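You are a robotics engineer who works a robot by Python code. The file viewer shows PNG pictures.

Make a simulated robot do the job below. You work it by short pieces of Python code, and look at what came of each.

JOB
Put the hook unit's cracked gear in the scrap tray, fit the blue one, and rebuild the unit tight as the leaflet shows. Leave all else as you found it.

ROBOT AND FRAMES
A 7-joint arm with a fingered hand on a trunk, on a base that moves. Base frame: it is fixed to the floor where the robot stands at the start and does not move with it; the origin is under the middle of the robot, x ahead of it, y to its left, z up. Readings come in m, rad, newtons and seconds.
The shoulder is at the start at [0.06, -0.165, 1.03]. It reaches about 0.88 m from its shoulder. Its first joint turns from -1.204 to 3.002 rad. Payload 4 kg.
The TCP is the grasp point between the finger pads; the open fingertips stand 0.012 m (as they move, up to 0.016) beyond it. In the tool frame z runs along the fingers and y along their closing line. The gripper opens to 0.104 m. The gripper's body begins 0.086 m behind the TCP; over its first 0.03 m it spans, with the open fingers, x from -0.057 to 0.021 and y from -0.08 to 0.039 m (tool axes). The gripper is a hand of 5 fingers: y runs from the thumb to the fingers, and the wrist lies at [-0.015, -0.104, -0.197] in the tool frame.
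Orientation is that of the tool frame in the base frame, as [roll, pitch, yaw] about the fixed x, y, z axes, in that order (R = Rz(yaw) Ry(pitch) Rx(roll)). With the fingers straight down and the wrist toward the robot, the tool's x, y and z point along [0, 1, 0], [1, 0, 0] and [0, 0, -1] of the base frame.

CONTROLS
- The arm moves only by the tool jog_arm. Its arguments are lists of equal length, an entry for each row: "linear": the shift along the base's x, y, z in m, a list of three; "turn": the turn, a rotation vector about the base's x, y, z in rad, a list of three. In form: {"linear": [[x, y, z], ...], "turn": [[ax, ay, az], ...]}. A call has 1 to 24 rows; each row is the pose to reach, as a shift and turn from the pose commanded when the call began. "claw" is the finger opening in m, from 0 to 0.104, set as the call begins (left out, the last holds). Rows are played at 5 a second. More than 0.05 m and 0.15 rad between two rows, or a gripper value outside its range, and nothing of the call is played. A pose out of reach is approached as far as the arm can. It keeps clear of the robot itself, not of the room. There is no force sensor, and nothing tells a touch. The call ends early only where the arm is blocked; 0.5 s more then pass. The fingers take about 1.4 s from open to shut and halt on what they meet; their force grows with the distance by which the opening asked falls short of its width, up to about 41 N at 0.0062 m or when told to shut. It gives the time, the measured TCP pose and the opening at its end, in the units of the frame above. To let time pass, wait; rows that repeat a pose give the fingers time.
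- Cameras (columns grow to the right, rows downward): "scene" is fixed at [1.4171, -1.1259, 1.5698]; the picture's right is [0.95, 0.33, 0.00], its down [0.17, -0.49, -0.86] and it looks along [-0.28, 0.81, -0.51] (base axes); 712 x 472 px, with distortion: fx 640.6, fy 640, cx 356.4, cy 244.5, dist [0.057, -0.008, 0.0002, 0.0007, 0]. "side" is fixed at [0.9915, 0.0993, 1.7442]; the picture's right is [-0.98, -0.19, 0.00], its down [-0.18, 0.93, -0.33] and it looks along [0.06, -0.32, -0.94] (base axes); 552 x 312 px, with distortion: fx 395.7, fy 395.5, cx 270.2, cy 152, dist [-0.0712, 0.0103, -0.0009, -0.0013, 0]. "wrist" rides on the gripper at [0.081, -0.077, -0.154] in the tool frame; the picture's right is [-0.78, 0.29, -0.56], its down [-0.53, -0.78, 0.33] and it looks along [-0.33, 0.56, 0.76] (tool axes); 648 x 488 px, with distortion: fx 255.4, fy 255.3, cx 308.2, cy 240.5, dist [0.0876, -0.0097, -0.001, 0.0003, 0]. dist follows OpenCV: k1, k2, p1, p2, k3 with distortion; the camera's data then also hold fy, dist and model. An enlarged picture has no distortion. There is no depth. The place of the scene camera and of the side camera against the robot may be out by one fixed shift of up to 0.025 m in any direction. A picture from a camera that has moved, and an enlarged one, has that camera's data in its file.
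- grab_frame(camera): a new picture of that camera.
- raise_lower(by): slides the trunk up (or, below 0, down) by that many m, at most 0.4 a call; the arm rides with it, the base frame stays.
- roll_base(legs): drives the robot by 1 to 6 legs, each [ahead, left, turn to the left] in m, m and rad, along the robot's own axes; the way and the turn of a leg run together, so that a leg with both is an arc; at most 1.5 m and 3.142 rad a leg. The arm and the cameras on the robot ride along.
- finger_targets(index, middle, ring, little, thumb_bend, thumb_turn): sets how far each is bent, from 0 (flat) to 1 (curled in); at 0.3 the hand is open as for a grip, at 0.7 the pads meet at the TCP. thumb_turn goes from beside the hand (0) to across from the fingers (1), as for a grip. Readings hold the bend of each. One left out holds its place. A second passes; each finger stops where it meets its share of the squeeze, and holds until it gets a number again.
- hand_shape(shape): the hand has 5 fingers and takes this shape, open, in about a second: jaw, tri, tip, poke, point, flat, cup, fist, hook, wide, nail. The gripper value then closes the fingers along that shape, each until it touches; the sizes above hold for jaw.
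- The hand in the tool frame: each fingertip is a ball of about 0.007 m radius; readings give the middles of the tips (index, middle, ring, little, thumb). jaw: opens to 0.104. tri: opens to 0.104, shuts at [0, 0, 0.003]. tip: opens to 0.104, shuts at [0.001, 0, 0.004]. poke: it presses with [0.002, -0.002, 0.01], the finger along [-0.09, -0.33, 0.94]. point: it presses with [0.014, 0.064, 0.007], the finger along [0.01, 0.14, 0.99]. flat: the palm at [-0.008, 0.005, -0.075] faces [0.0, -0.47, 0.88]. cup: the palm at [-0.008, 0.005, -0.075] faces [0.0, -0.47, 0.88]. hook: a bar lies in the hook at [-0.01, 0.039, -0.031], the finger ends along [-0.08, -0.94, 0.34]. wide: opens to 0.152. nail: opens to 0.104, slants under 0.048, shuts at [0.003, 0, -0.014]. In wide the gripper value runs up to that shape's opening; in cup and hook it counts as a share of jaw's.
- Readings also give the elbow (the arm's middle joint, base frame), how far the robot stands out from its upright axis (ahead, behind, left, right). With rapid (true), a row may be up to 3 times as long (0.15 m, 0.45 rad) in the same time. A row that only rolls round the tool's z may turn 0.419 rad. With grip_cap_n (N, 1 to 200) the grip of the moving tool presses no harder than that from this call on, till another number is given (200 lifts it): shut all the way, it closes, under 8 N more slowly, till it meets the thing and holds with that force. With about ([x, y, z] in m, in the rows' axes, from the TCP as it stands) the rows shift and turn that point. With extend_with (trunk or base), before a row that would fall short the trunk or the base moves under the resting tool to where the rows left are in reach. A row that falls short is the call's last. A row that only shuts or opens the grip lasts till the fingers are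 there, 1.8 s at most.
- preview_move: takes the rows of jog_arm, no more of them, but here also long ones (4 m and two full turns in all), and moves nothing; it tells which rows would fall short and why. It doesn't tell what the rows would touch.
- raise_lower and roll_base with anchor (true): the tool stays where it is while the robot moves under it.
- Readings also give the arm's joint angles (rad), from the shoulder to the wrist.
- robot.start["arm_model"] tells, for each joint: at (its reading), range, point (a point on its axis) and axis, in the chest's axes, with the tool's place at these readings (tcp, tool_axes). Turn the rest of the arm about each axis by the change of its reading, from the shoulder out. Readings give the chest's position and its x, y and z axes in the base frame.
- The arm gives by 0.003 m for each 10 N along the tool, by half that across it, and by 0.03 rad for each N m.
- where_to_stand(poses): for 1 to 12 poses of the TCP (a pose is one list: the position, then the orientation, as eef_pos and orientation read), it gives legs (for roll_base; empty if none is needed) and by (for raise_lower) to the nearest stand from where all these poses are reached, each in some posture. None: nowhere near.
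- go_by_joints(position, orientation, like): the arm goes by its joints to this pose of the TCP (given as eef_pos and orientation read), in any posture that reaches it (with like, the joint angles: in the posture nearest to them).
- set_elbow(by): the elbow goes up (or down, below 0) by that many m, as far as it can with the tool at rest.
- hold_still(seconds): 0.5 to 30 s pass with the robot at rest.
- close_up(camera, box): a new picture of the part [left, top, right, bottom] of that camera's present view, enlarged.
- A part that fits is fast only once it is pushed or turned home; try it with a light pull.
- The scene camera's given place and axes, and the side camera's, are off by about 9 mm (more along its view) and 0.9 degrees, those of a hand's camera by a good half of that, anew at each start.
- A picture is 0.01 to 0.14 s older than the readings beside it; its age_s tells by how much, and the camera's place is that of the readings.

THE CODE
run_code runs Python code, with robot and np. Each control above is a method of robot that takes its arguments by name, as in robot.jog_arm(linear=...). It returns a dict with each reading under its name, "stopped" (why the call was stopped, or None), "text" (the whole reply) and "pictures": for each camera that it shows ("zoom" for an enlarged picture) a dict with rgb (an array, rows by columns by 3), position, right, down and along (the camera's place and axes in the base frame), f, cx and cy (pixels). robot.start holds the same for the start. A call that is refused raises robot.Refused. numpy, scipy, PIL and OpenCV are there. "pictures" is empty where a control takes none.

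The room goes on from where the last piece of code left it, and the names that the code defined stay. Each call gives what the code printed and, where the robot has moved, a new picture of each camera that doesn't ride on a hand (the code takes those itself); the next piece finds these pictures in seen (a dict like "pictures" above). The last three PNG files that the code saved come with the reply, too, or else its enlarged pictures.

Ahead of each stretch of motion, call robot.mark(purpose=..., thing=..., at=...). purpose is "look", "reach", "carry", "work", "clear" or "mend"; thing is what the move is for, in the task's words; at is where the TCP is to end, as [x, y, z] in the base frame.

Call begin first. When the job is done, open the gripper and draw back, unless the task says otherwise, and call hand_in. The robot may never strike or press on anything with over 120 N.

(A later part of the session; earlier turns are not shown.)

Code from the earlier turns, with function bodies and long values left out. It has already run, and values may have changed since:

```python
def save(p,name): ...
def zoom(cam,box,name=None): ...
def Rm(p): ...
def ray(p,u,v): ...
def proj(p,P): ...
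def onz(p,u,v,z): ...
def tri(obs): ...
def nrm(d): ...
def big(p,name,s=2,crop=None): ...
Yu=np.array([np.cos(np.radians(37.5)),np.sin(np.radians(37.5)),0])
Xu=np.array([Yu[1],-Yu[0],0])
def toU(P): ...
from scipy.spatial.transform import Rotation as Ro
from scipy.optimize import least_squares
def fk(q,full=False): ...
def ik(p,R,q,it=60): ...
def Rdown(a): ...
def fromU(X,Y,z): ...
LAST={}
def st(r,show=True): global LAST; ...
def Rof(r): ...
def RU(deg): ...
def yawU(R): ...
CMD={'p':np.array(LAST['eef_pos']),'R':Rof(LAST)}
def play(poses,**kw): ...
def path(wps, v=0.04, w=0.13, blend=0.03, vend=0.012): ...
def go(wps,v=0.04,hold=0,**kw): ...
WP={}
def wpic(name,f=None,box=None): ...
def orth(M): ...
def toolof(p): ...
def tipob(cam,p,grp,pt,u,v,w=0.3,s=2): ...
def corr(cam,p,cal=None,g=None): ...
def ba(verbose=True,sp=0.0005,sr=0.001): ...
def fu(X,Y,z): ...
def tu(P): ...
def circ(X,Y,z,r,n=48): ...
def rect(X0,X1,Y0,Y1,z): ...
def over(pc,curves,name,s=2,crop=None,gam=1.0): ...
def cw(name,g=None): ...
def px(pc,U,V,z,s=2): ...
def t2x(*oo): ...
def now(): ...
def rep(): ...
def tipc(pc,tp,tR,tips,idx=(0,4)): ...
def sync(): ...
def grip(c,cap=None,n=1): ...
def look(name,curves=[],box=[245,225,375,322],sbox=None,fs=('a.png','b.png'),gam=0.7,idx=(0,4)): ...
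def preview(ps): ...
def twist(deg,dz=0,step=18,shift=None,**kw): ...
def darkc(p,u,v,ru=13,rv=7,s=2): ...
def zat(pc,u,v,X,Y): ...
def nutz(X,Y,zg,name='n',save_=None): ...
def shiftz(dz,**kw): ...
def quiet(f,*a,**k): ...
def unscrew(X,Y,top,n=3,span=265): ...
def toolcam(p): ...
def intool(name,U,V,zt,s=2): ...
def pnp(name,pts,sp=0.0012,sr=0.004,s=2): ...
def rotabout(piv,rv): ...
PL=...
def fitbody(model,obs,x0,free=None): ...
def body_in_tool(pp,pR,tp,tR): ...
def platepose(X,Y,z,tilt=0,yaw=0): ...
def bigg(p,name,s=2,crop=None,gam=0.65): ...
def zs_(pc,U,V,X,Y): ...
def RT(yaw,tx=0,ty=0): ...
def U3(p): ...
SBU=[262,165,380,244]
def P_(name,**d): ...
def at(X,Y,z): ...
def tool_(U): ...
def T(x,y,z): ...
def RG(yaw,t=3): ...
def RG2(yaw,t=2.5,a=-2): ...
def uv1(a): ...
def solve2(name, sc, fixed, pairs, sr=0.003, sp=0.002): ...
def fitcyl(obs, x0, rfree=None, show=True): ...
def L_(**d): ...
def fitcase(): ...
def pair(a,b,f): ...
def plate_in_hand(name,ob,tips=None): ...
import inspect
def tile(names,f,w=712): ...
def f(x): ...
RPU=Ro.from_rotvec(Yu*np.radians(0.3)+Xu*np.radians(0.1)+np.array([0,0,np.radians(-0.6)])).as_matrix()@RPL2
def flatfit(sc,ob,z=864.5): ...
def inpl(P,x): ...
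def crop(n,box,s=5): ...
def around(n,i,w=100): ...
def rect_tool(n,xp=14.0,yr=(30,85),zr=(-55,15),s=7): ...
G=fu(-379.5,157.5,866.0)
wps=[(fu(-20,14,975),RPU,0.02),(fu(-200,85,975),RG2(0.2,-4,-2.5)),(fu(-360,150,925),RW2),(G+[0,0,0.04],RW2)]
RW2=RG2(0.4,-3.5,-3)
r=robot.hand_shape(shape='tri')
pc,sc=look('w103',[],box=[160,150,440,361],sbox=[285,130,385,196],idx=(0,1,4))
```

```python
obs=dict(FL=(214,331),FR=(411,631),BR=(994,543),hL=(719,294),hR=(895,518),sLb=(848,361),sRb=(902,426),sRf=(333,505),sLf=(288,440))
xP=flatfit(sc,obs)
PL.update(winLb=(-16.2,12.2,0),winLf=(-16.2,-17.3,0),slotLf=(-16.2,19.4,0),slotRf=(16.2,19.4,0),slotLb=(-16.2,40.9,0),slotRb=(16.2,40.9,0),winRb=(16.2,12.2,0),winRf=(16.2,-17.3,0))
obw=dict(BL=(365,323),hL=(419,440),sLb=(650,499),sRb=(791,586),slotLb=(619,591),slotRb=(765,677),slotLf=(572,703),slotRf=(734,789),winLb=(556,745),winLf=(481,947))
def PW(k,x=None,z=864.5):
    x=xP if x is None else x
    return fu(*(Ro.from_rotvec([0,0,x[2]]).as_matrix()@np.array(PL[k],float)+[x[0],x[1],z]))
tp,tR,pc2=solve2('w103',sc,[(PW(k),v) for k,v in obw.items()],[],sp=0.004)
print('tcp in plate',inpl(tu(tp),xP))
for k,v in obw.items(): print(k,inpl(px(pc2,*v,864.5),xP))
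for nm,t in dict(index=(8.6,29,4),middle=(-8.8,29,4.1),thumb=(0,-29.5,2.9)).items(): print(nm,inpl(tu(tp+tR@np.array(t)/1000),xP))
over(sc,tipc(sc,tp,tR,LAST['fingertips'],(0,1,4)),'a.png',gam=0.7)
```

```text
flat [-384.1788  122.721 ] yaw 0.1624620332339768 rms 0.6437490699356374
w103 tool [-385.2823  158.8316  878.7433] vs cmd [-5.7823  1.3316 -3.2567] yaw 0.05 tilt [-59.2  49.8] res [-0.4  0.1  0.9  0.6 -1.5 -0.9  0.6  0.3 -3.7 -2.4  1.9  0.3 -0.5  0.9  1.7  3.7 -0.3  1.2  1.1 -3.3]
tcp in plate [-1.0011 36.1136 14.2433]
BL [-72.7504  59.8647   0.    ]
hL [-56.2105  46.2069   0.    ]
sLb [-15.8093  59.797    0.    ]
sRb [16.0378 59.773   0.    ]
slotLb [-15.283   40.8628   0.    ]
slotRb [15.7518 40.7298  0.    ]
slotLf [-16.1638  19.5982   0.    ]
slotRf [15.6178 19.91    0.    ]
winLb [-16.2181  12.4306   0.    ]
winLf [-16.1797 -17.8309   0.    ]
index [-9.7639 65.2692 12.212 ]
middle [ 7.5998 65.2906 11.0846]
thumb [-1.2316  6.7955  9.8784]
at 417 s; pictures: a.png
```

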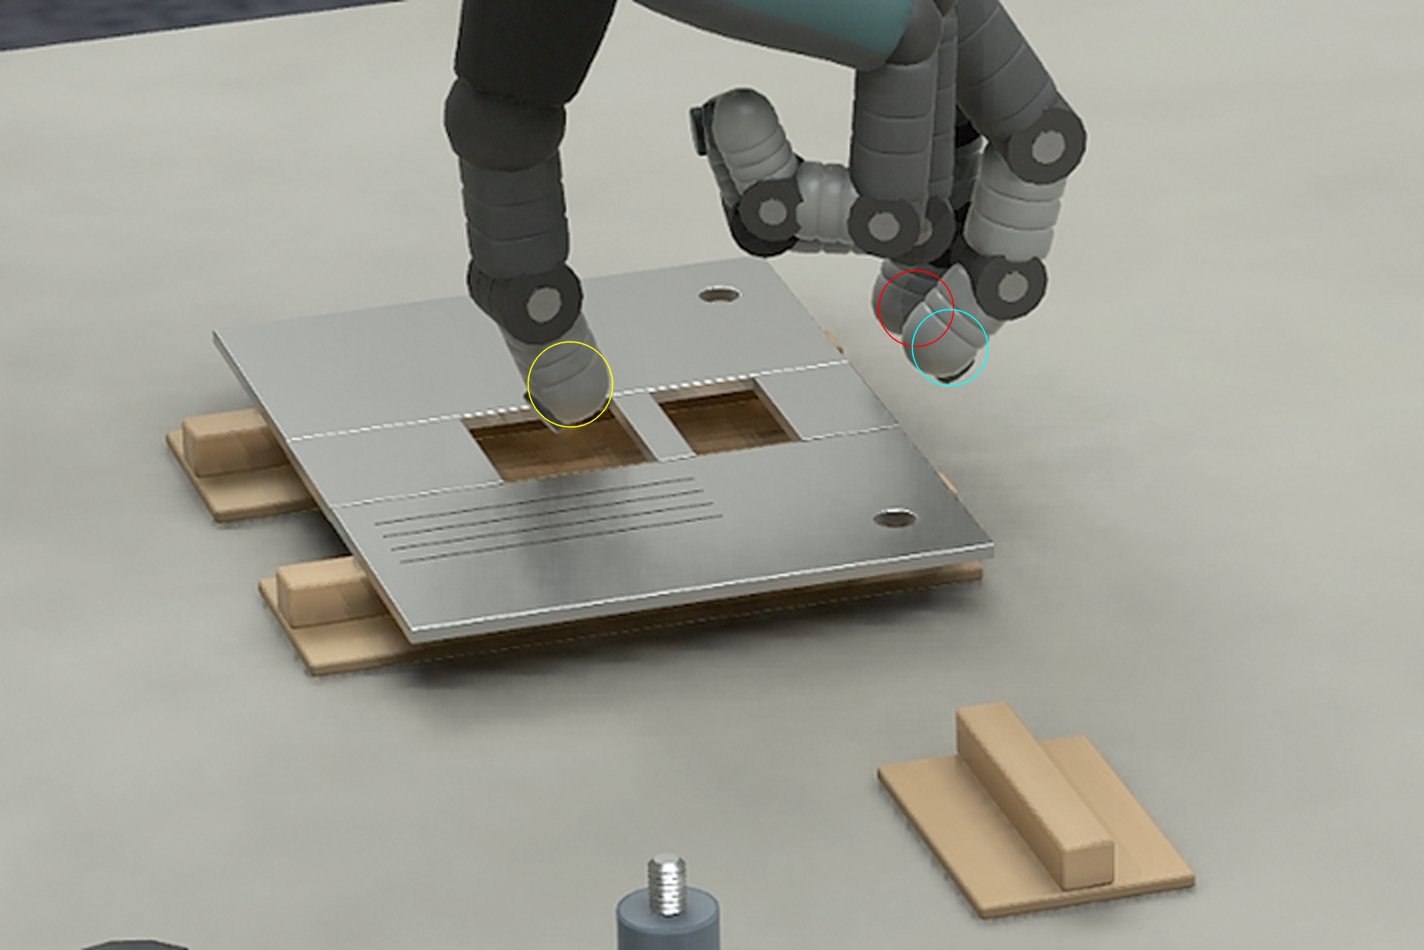

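```python
def solve3(name,sc,fixed,balls,sp=0.004,sr=0.003,sb=1.2):
    p=WP[name];tp0,tR0=toolof(p);tips=p['tips']
    def f(g):
        pc=corr('w',p,g=g);r=[];tp=tp0+g[:3];tR=Ro.from_rotvec(g[3:]).as_matrix()@tR0
        for P,a in fixed: r+=list((proj(pc,P)[0]-uv1(a))/0.6)
        for i,a in balls.items(): r+=list((proj(sc,tp+tR@tips[i])[0]-uv1(a))/sb)
        return np.r_[r,g[:3]/sp,g[3:]/sr]
    s=least_squares(f,np.zeros(6),x_scale=0.001);g=s.x;tp=tp0+g[:3];tR=Ro.from_rotvec(g[3:]).as_matrix()@tR0
    print(name,'tool',tu(tp),'vs cmd',tu(tp)-tu(CMD['p']),'yaw',round(yawU(tR),2),'tilt',np.round(np.array([tR[:,2]@Xu,tR[:,2]@Yu])*1000,1),'res',np.round(s.fun[:-6],1))
    return tp,tR,corr('w',p,g=g)
good=['BL','hL','sLb','sRb','slotLf','winLb']
tp,tR,pc2=solve3('w103',sc,[(PW(k),obw[k]) for k in good],{4:(565,381),1:(940,342),0:(908,301)})
print('tcp in plate',inpl(tu(tp),xP))
for nm,t in dict(index=(8.6,29,4),middle=(-8.8,29,4.1),thumb=(0,-29.5,2.9)).items(): print(nm,inpl(tu(tp+tR@np.array(t)/1000),xP))
```

```text
w103 tool [-385.5617  158.0809  879.7247] vs cmd [-6.0617  0.5809 -2.2753] yaw 0.08 tilt [-61.6  52.4] res [ 0.8  1.1  1.9  0.7 -1.8 -1.1 -0.2 -0.3 -0.2 -0.7  0.1 -0.7  0.2 -0.6  2.2 -0.   1.4  0.7]
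tcp in plate [-1.2826 35.3637 15.2247]
index [-10.0713  64.5181  13.2909]
middle [ 7.2896 64.5551 12.122 ]
thumb [-1.5025  6.0569 10.7834]
at 417 s; pictures: none, as the robot has not moved
```

```python
G=fu(-378.2,158.1,867.4)
go([(G,RW2)],v=0.005)
grip(0.0,cap=25)
pc,sc=look('w104',[],box=[160,150,440,361],sbox=[285,130,385,196],idx=(0,1,4))
```

```text
t 418.4 stopped None pos [0.8444 0.3962 0.8656] U [-0.3785  0.158   0.8656] rpy [ 3.091 -0.061  2.23 ] gap 0.0557
   err mm [-0.2476  0.217  -1.8   ] rot mrad [-1.1503  1.3401 -2.1683] yaw 0.1 q [1.218, -0.367, -1.62, 0.684, 0.623, -1.052, 1.344]
t 419.7 stopped None pos [0.8443 0.3964 0.8658] U [-0.3787  0.1581  0.8658] rpy [ 3.091 -0.061  2.23 ] gap 0.0404
   err mm [-0.3476  0.417  -1.6   ] rot mrad [-1.1503  1.3401 -2.1683] yaw 0.1 q [1.218, -0.367, -1.62, 0.684, 0.625, -1.052, 1.342]
   tips [  7.5  29.2   4.3  -9.4  29.2   3.9 -24.2  -7.2 -59.7 -36.6  -6.4 -65.2   0.  -28.1   2.6]
w104 tool U [-379.8378  155.6428  867.4904] yaw 0.08 tilt mrad [-60.279   49.9708]
at 420 s; pictures: scene, side, a.png, b.png
```

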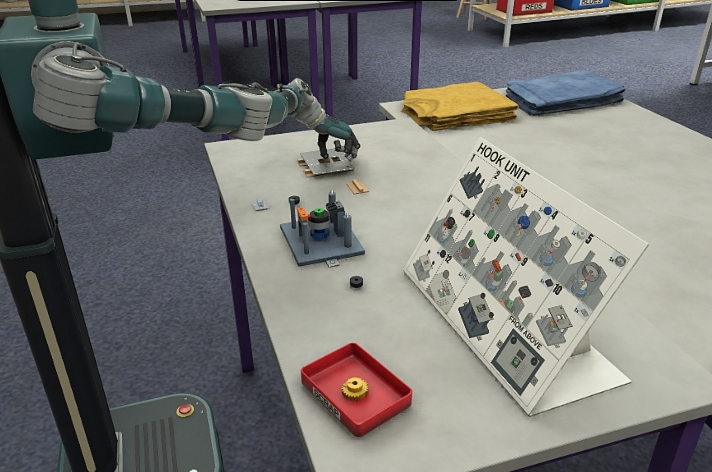

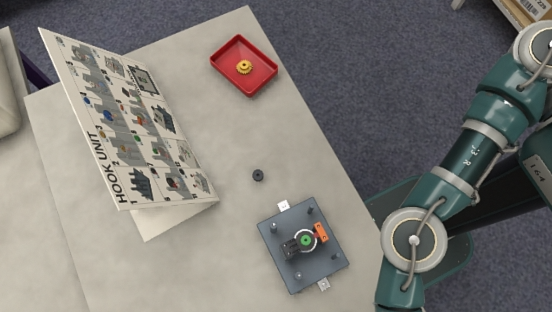

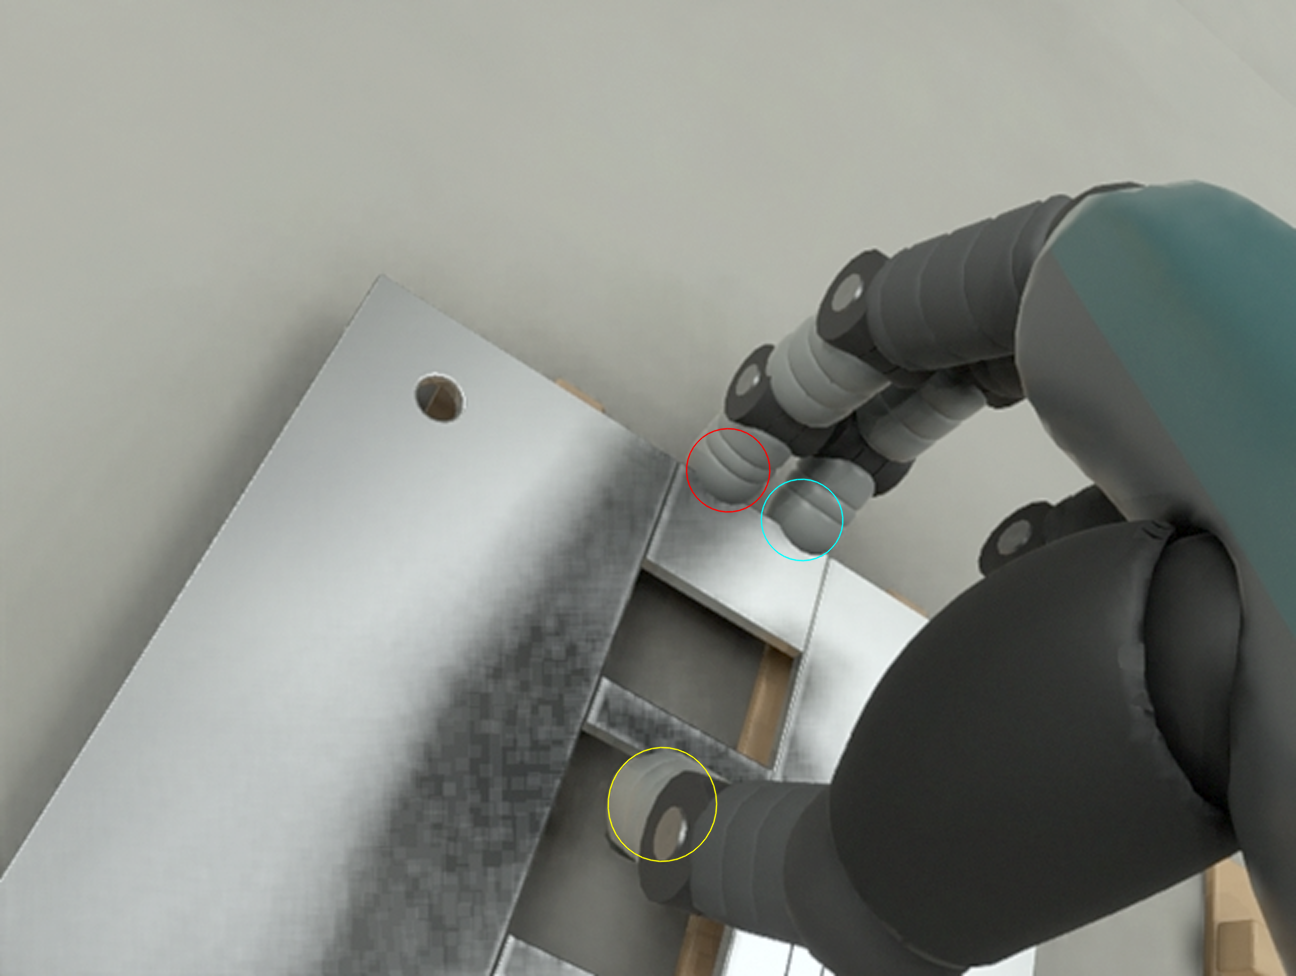

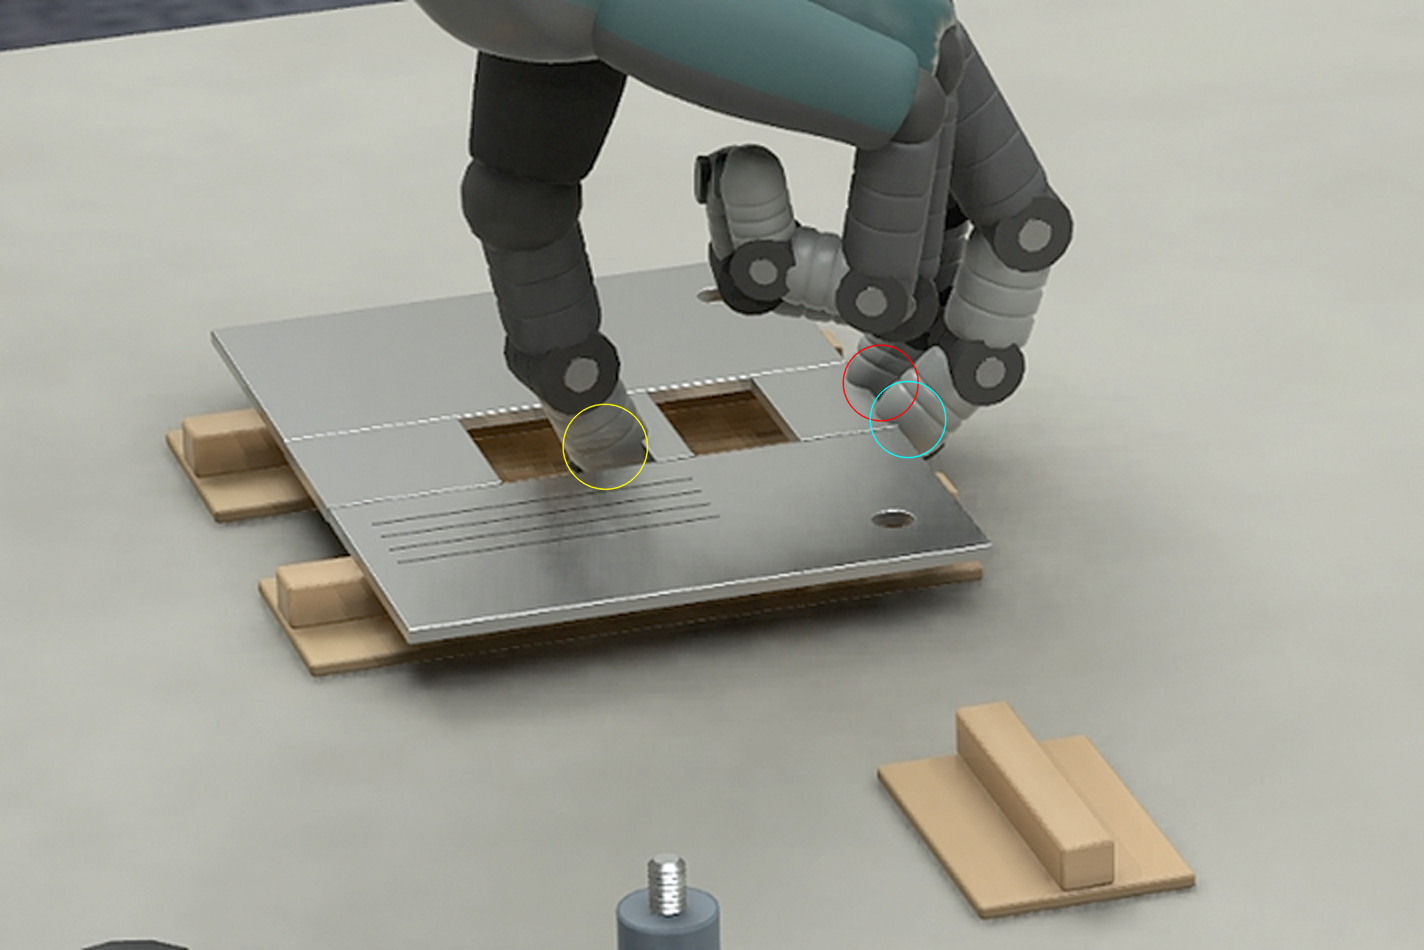

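```python
obs=dict(FL=(212,332),FR=(408,631),BR=(991,544),hR=(893,518),sRf=(329,507),sLf=(285,441))
xP=flatfit(sc,obs)
obw4=dict(BL=(382,273),hL=(440,397),sLb=(680,464),sRb=(828,558),slotLf=(603,677),winLb=(587,721))
tp,tR,pc2=solve3('w104',sc,[(PW(k),obw4[k]) for k in good],{})
print('tcp in plate',inpl(tu(tp),xP))
for i in (0,1,4): print(i,inpl(tu(tp+tR@np.array(LAST['fingertips'][i])),xP))
```

```text
flat [-383.9028  122.0331] yaw 0.13483349200022857 rms 0.4566300434168055
w104 tool [-382.8257  158.2103  864.7802] vs cmd [-4.6257  0.1103 -2.6198] yaw 0.1 tilt [-58.5  51.5] res [-0.1  0.6  0.9  0.6 -0.3 -1.1  1.1 -0.3 -0.7 -0.1 -0.8  0.2]
tcp in plate [ 1.1622 36.1745  0.2802]
0 [-6.5564 65.5398 -2.0612]
1 [10.3381 65.5589 -2.648 ]
4 [ 0.9917  8.2462 -3.7633]
at 420 s; pictures: none, as the robot has not moved
```

```python
go([(G+[0,0,0.009],RW2)],v=0.006)
print(np.array(LAST['fingertips'])[[0,1,4]]*1000)
pc,sc=look('w105',[],box=[160,150,440,361],sbox=[285,130,385,196],idx=(0,1,4))
```

```text
t 420.8 stopped None pos [0.8432 0.3975 0.8757] U [-0.3803  0.1579  0.8757] rpy [ 3.086 -0.062  2.229] gap 0.0388
   err mm [-1.4476  1.517  -0.7   ] rot mrad [ 2.6996 -1.9894 -3.4749] yaw 0.0 q [1.257, -0.353, -1.649, 0.724, 0.667, -1.072, 1.363]
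[[  7.5  29.2   4.3]
 [ -8.5  28.7   4.1]
 [  0.  -28.1   2.6]]
w105 tool U [-380.1226  156.8491  875.9531] yaw 0.11 tilt mrad [-60.861   53.4517]
at 421 s; pictures: scene, side, a.png, b.png
```

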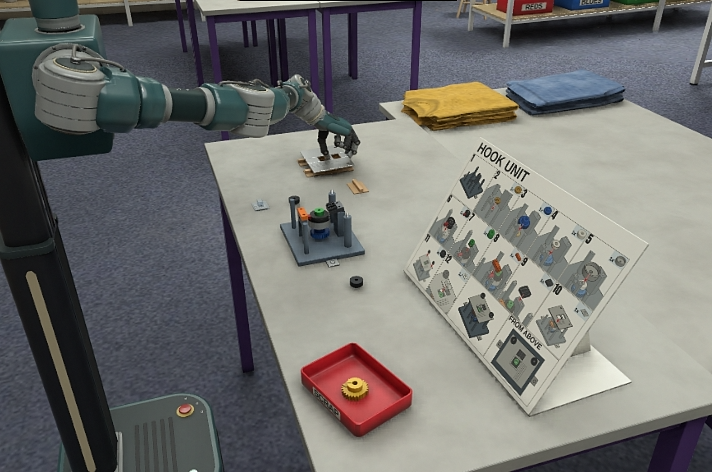

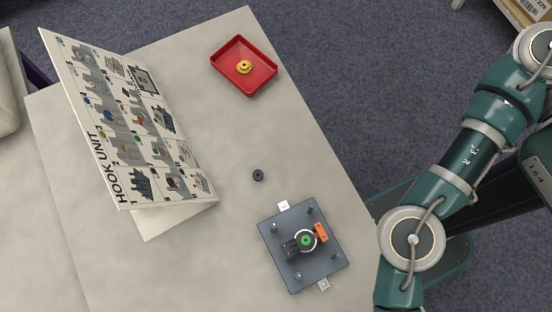

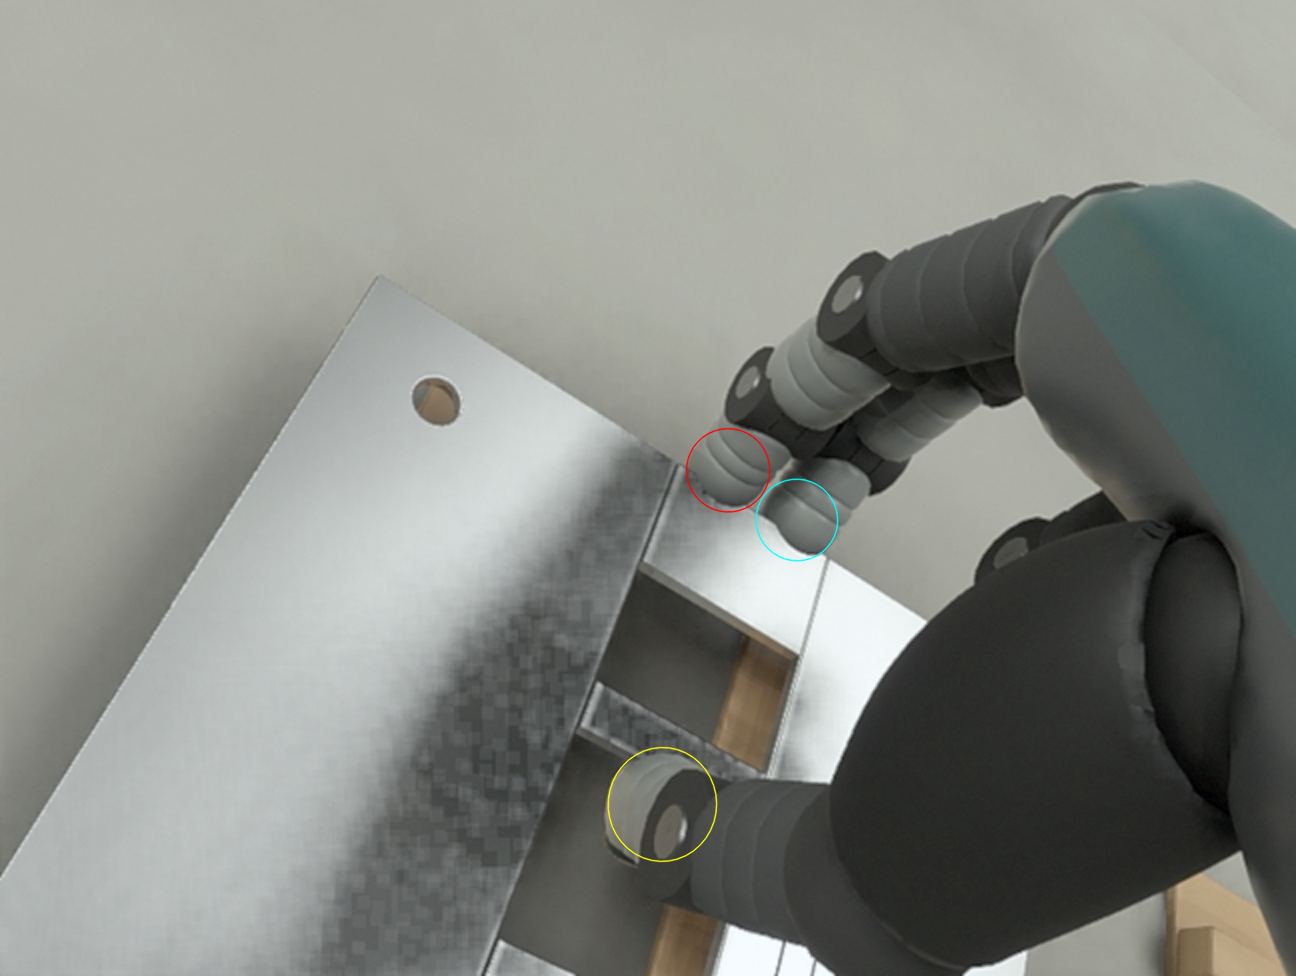

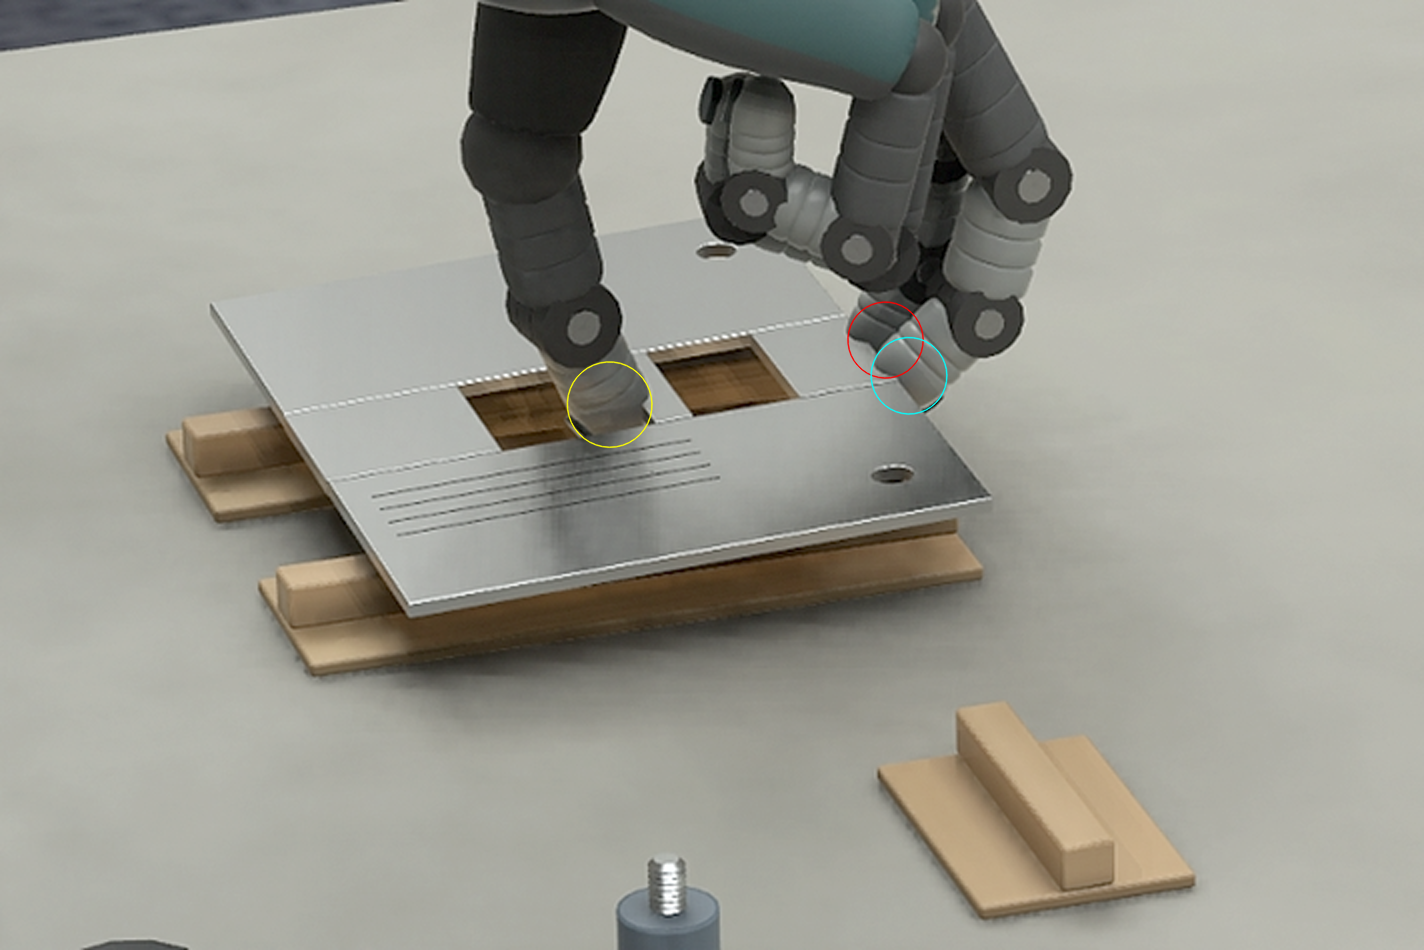

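```python
obs5=dict(FL=(210,304),FR=(411,607),BR=(991,496),hL=(716,251),hR=(892,473),sRf=(329,482),sLf=(284,414),sLb=(843,316))
p5,R5=fitbody(PL,[(sc,obs5)],[-384,122,872,0,0,0])
p4,R4=fitbody(PL,[(corr('s',WP['w104s']),obs)],[-384,122,866,0,0,0])
rv=np.degrees(Ro.from_matrix(R5).as_rotvec());print(rv)
RW3=Ro.from_rotvec(-Xu*np.radians(rv[0])-Yu*np.radians(rv[1])).as_matrix()@RW2
r=preview([(G+[0,0,0.022],RW3),(fu(-370,155,910),RW3),(fu(-250,115,970),RW3),(fu(-40,48,972),RW3),(fu(3.5,36,952),RW3),(fu(3.5,36,938),RW3)])
robot.mark(purpose='carry',thing='top plate',at=[float(a) for a in fu(3.5,36,940)])
go([(G+[0,0,0.022]+Xu*0.002,RW3)],v=0.012)
print(np.array(LAST['fingertips'])[[0,1,4]]*1000)
pc,sc=look('w106',[],box=[160,150,440,361],sbox=[285,130,385,196],idx=(0,1,4))
```

```text
body pos [-384.0357  122.1724  871.8289] rot deg [2.2889 0.3121 0.3315] rms 0.47 max 1.1
body pos [-380.2653  121.1187  866.1634] rot deg [ 0.0699 -0.0783  0.0263] rms 0.39 max 0.8
[2.2889 0.3121 0.3315]
every row is in reach
fingertips at the last pose, as now bent (base frame): [[0.998, 0.044, 0.934], [1.007, 0.032, 0.933], [0.992, -0.007, 1.0], [1.0, -0.016, 1.006], [0.957, 0.003, 0.934]]
t 421.6 stopped None pos [0.8445 0.3958 0.8885] U [-0.3781  0.1579  0.8885] rpy [ 3.127 -0.056  2.229] gap 0.0385
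   err mm [-1.3651  1.4037 -0.9   ] rot mrad [ 1.4961 -1.7228 -1.0627] yaw 0.2 q [1.279, -0.354, -1.613, 0.714, 0.716, -1.1, 1.306]
[[  7.5  29.2   4.3]
 [ -8.5  28.7   4.1]
 [  0.  -28.1   2.6]]
w106 tool U [-377.7555  157.5874  888.988 ] yaw 0.22 tilt mrad [-55.7567  15.7407]
at 422 s; pictures: scene, side, a.png, b.png
```

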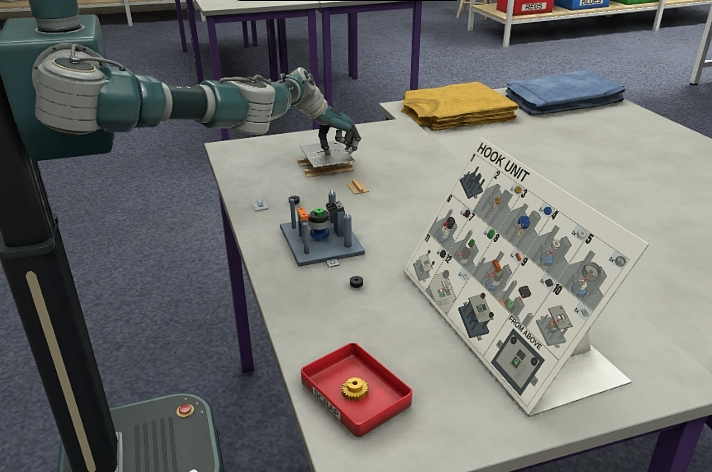

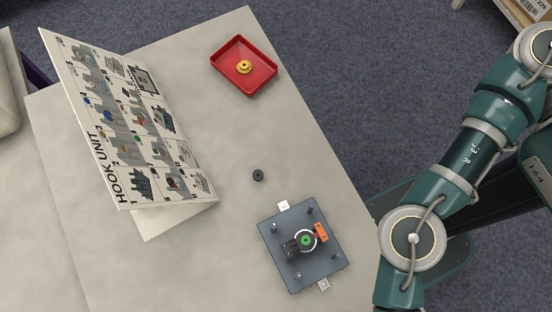

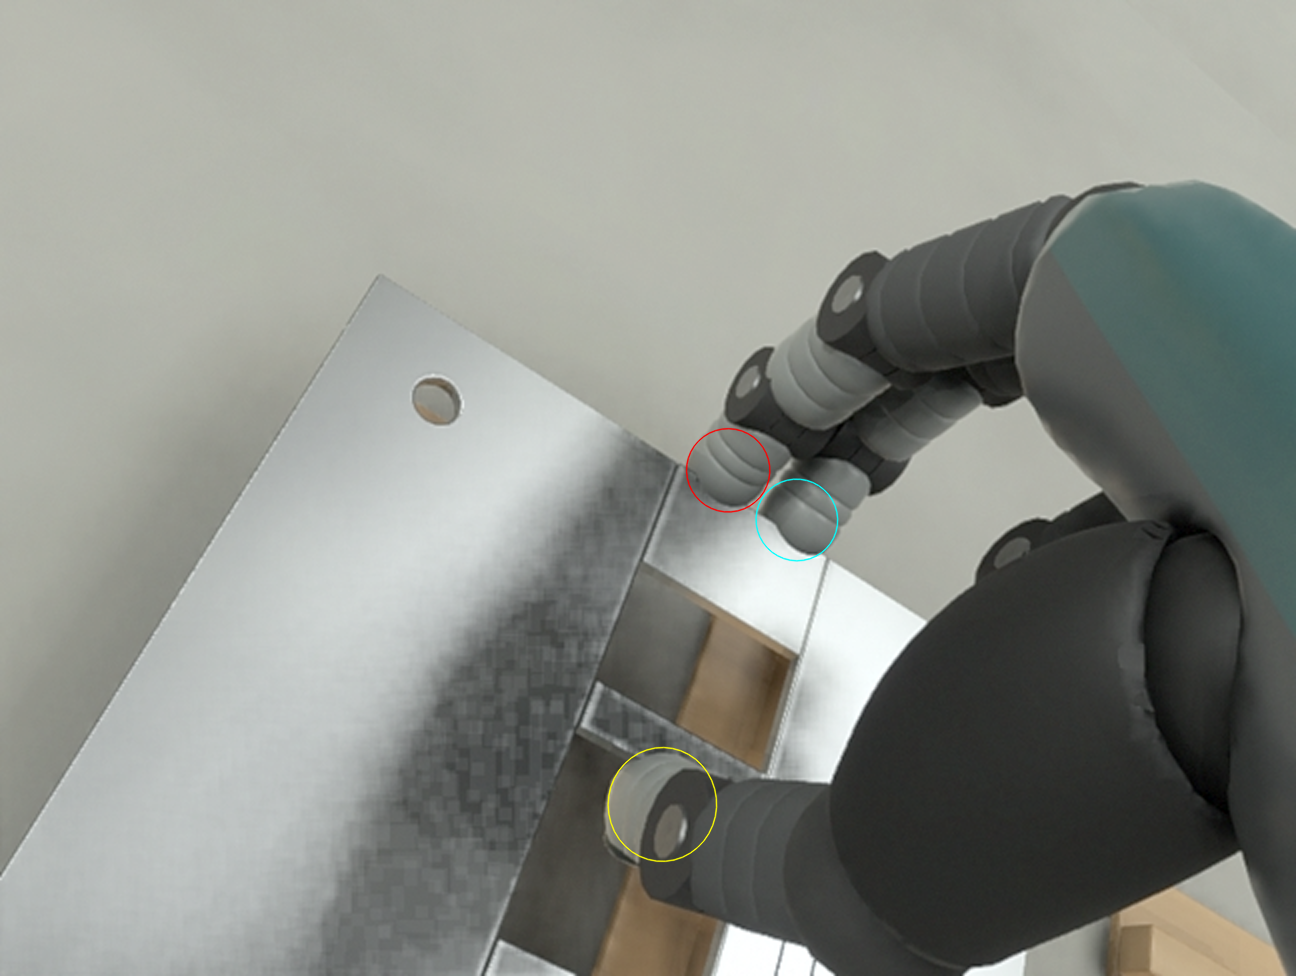

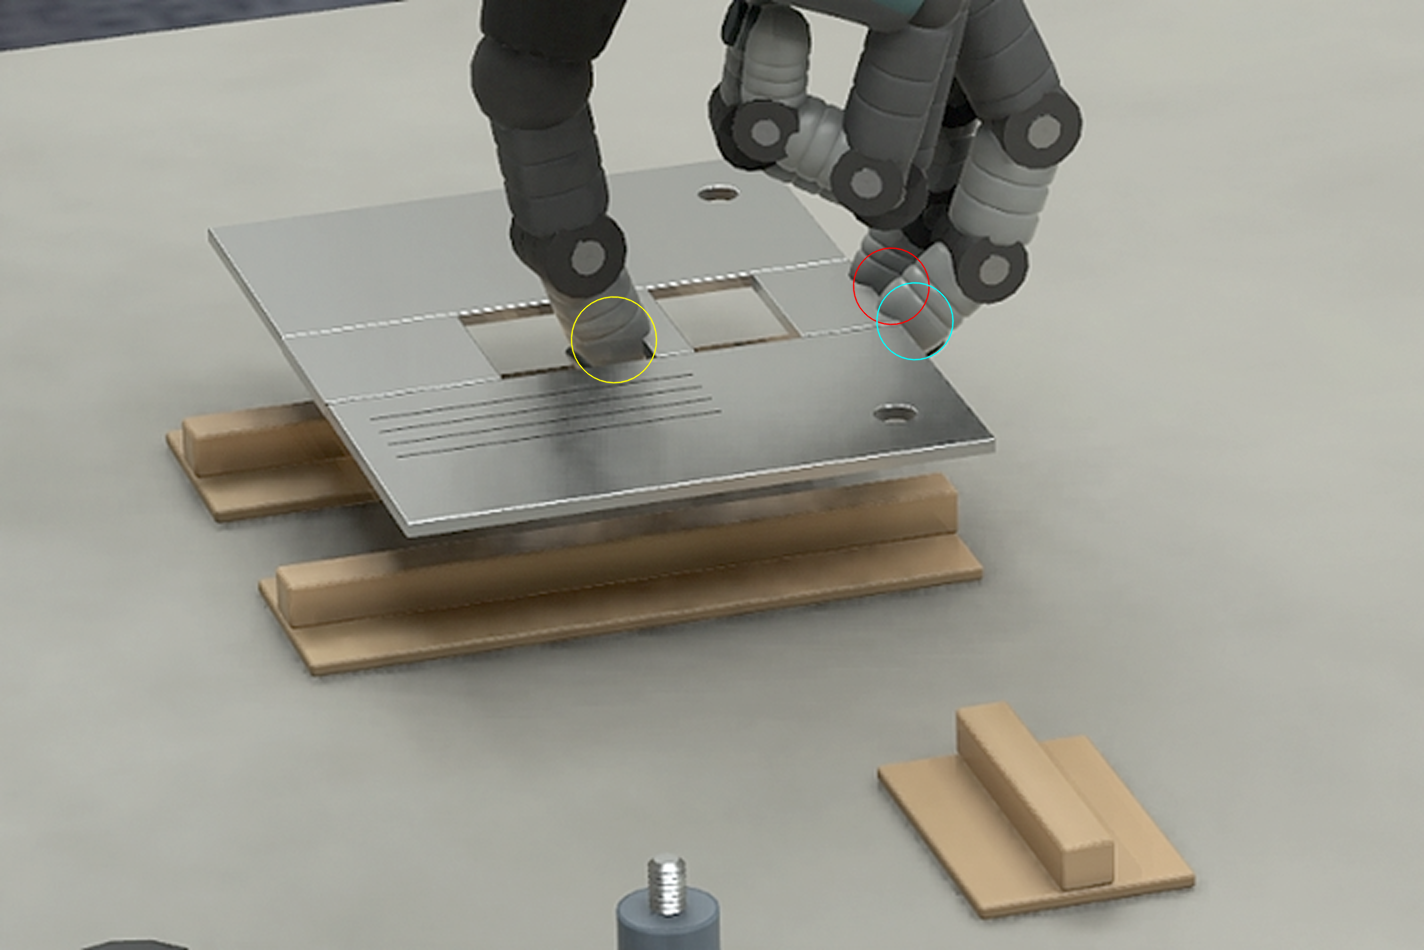

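```python
src=inspect.getsource(path).replace('def path(','def path_soft(').replace('min(vl[0],0.006)','min(vl[0],0.0012)').replace('acc=0.016','acc=0.005').replace('min(vl[-1],0.004)','min(vl[-1],0.002)')
exec(src)
hov=fu(3.7,36.2,952.0)
from scipy.interpolate import CubicSpline
K=np.array([tu(CMD['p']),[-362,153,918],[-300,134,955],[-200,101,972],[-70,58,974],[-8,39.5,964],tu(hov)])
sK=np.r_[0,np.cumsum(np.linalg.norm(np.diff(K,axis=0),axis=1))];cs=CubicSpline(sK,K,bc_type='natural')
pts=cs(np.linspace(0,sK[-1],40))[1:]
print(np.round(pts[::4]))
ps=path_soft([(fu(*p),RW3) for p in pts],v=0.026);print(len(ps))
# split at 24 rows would pause mid-way, so keep it to one call
if len(ps)>24:
    ps=path_soft([(fu(*p),RW3) for p in pts],v=0.032);print(len(ps))
print(np.round(np.linalg.norm(np.diff([CMD['p']]+[p for p,R in ps],axis=0),axis=1)*1000,1))
```

```text
[[-372.  156.  900.]
 [-346.  148.  934.]
 [-307.  136.  953.]
 [-264.  123.  964.]
 [-223.  109.  970.]
 [-182.   95.  973.]
 [-141.   81.  973.]
 [ -98.   67.  973.]
 [ -54.   53.  975.]
 [ -12.   41.  967.]]
22
[ 3.6  8.2 12.7 17.5 22.6 25.  25.4 25.4 24.9 25.5 25.4 25.2 25.3 24.9 25.5 25.3 25.3 22.6 18.5 13.7  9.2  4.1]
at 422 s; pictures: none, as the robot has not moved
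```

```python
play(ps)
print(np.array(LAST['fingertips'])[[0,1,4]]*1000)
pc,sc=look('w107',[],box=[160,150,440,361],sbox=SBU,idx=(0,1,4))
```

```text
t 427.2 stopped None pos [0.9801 0.0205 0.9511] U [0.0021 0.037  0.9511] rpy [ 3.131 -0.055  2.229] gap 0.0385
   err mm [-0.3238  1.7067 -0.9   ] rot mrad [-1.7392  0.8234 -0.8399] yaw 0.2 q [1.337, 0.927, -1.583, 2.126, 0.714, -1.23, 1.358]
[[  9.7  29.5   4. ]
 [ -8.8  29.1   2.7]
 [  1.7 -28.6   2.8]]
w107 tool U [  0.8612  35.4306 952.412 ] yaw 0.12 tilt mrad [-53.6558  11.7635]
at 427 s; pictures: scene, side, a.png, b.png
```

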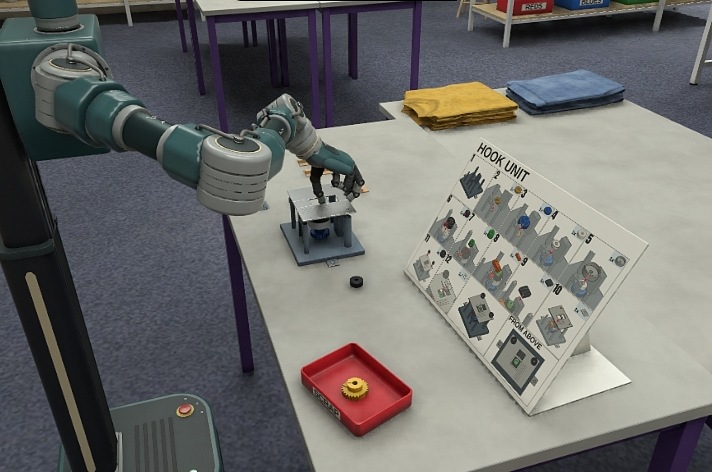

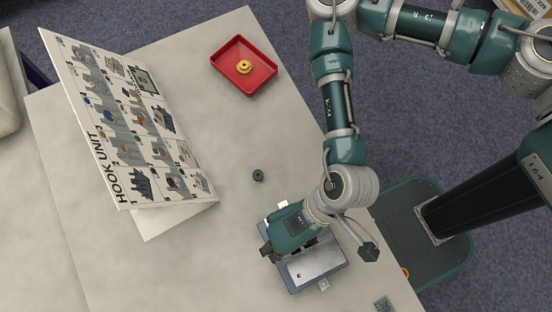

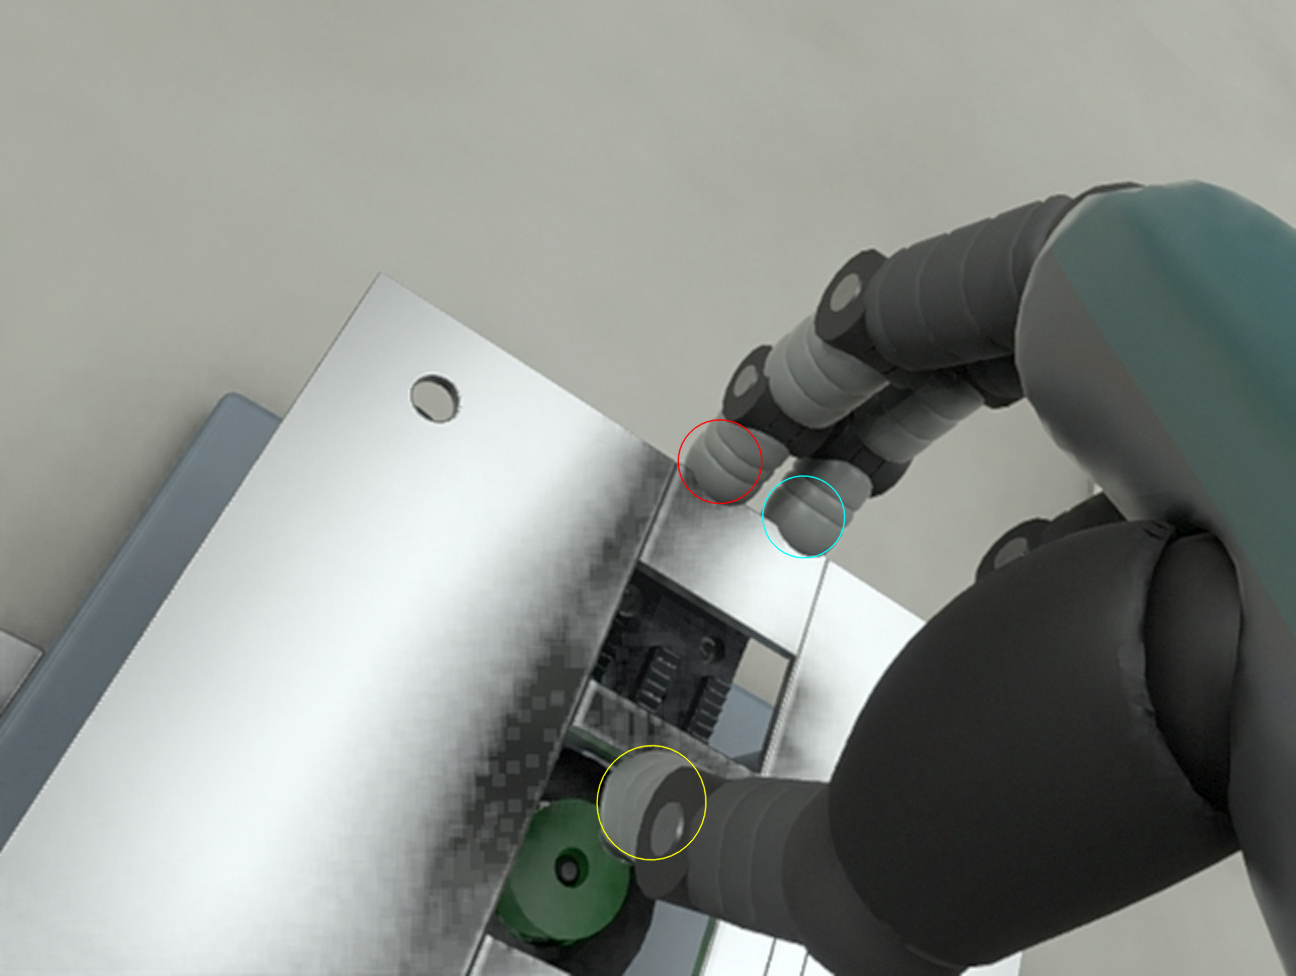

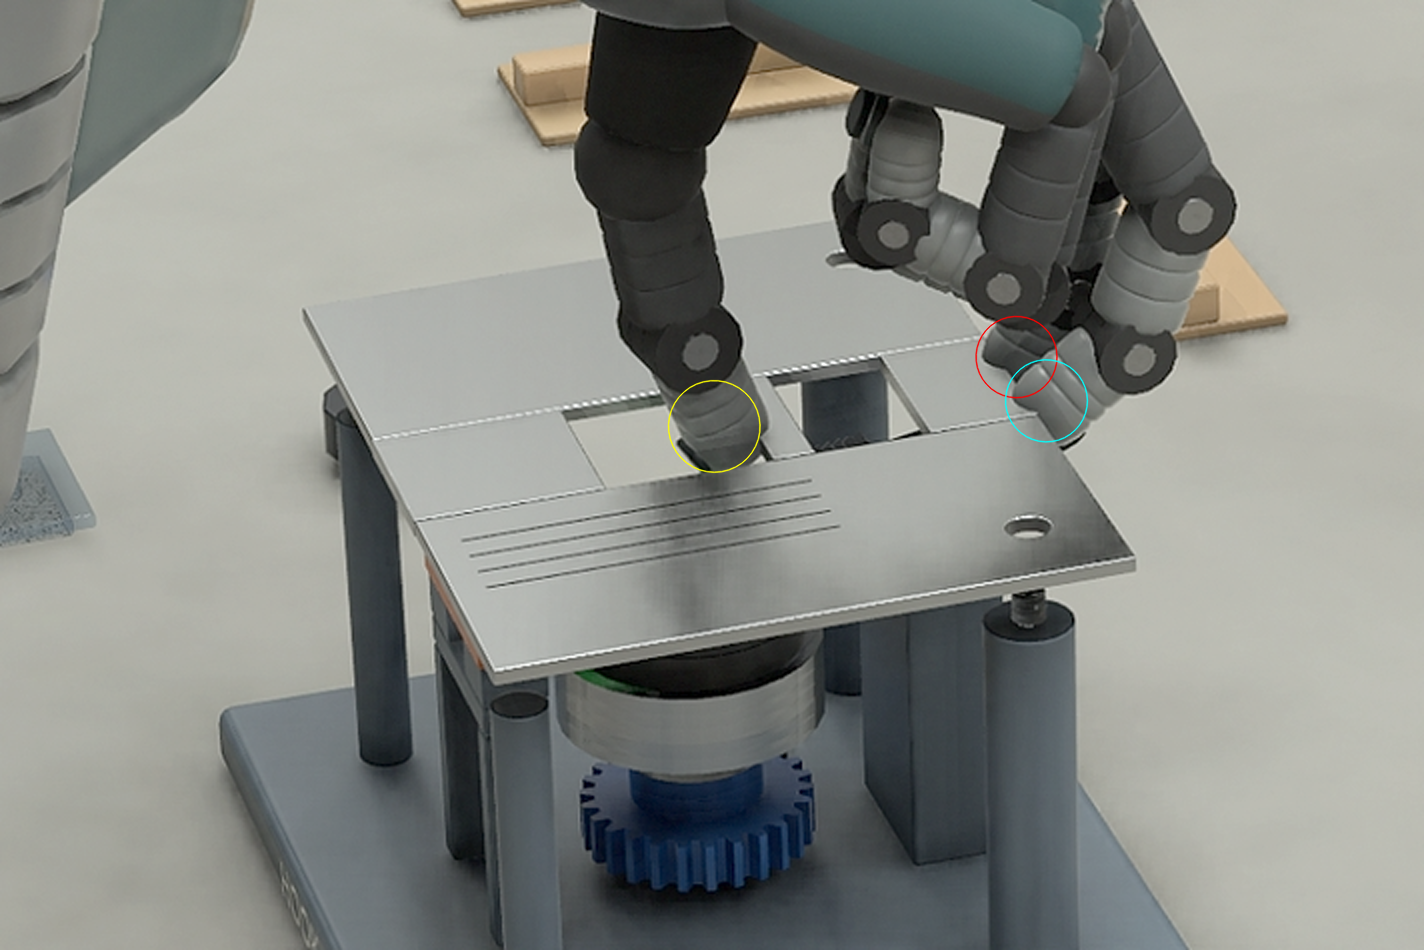

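```python
d=zoom('side',[262,232,354,284]);WP['d107']=d;dc=corr('d',d)
over(dc,[circ(-56,46.2,950,3.85)],'a.png',gam=0.7)
p=wpic('w107b',box=[110,170,400,388]);over(cw('w107b'),[],'b.png',gam=0.7)
obs7=dict(FL=(303,309),FR=(495,671),BR=(1136,557),hR=(1028,526),sRf=(416,521),sLf=(373,440),winLf=(561,410),slotLb=(880,355),slotRb=(929,432))
p7,R7=fitbody(PL,[(sc,obs7)],[0,0,950,0,0,0])
```

```text
body pos [ -2.3139   1.277  948.4808] rot deg [ 1.0266 -0.6882 -0.3942] rms 0.5 max 1.2
at 427 s; pictures: a.png, b.png
```

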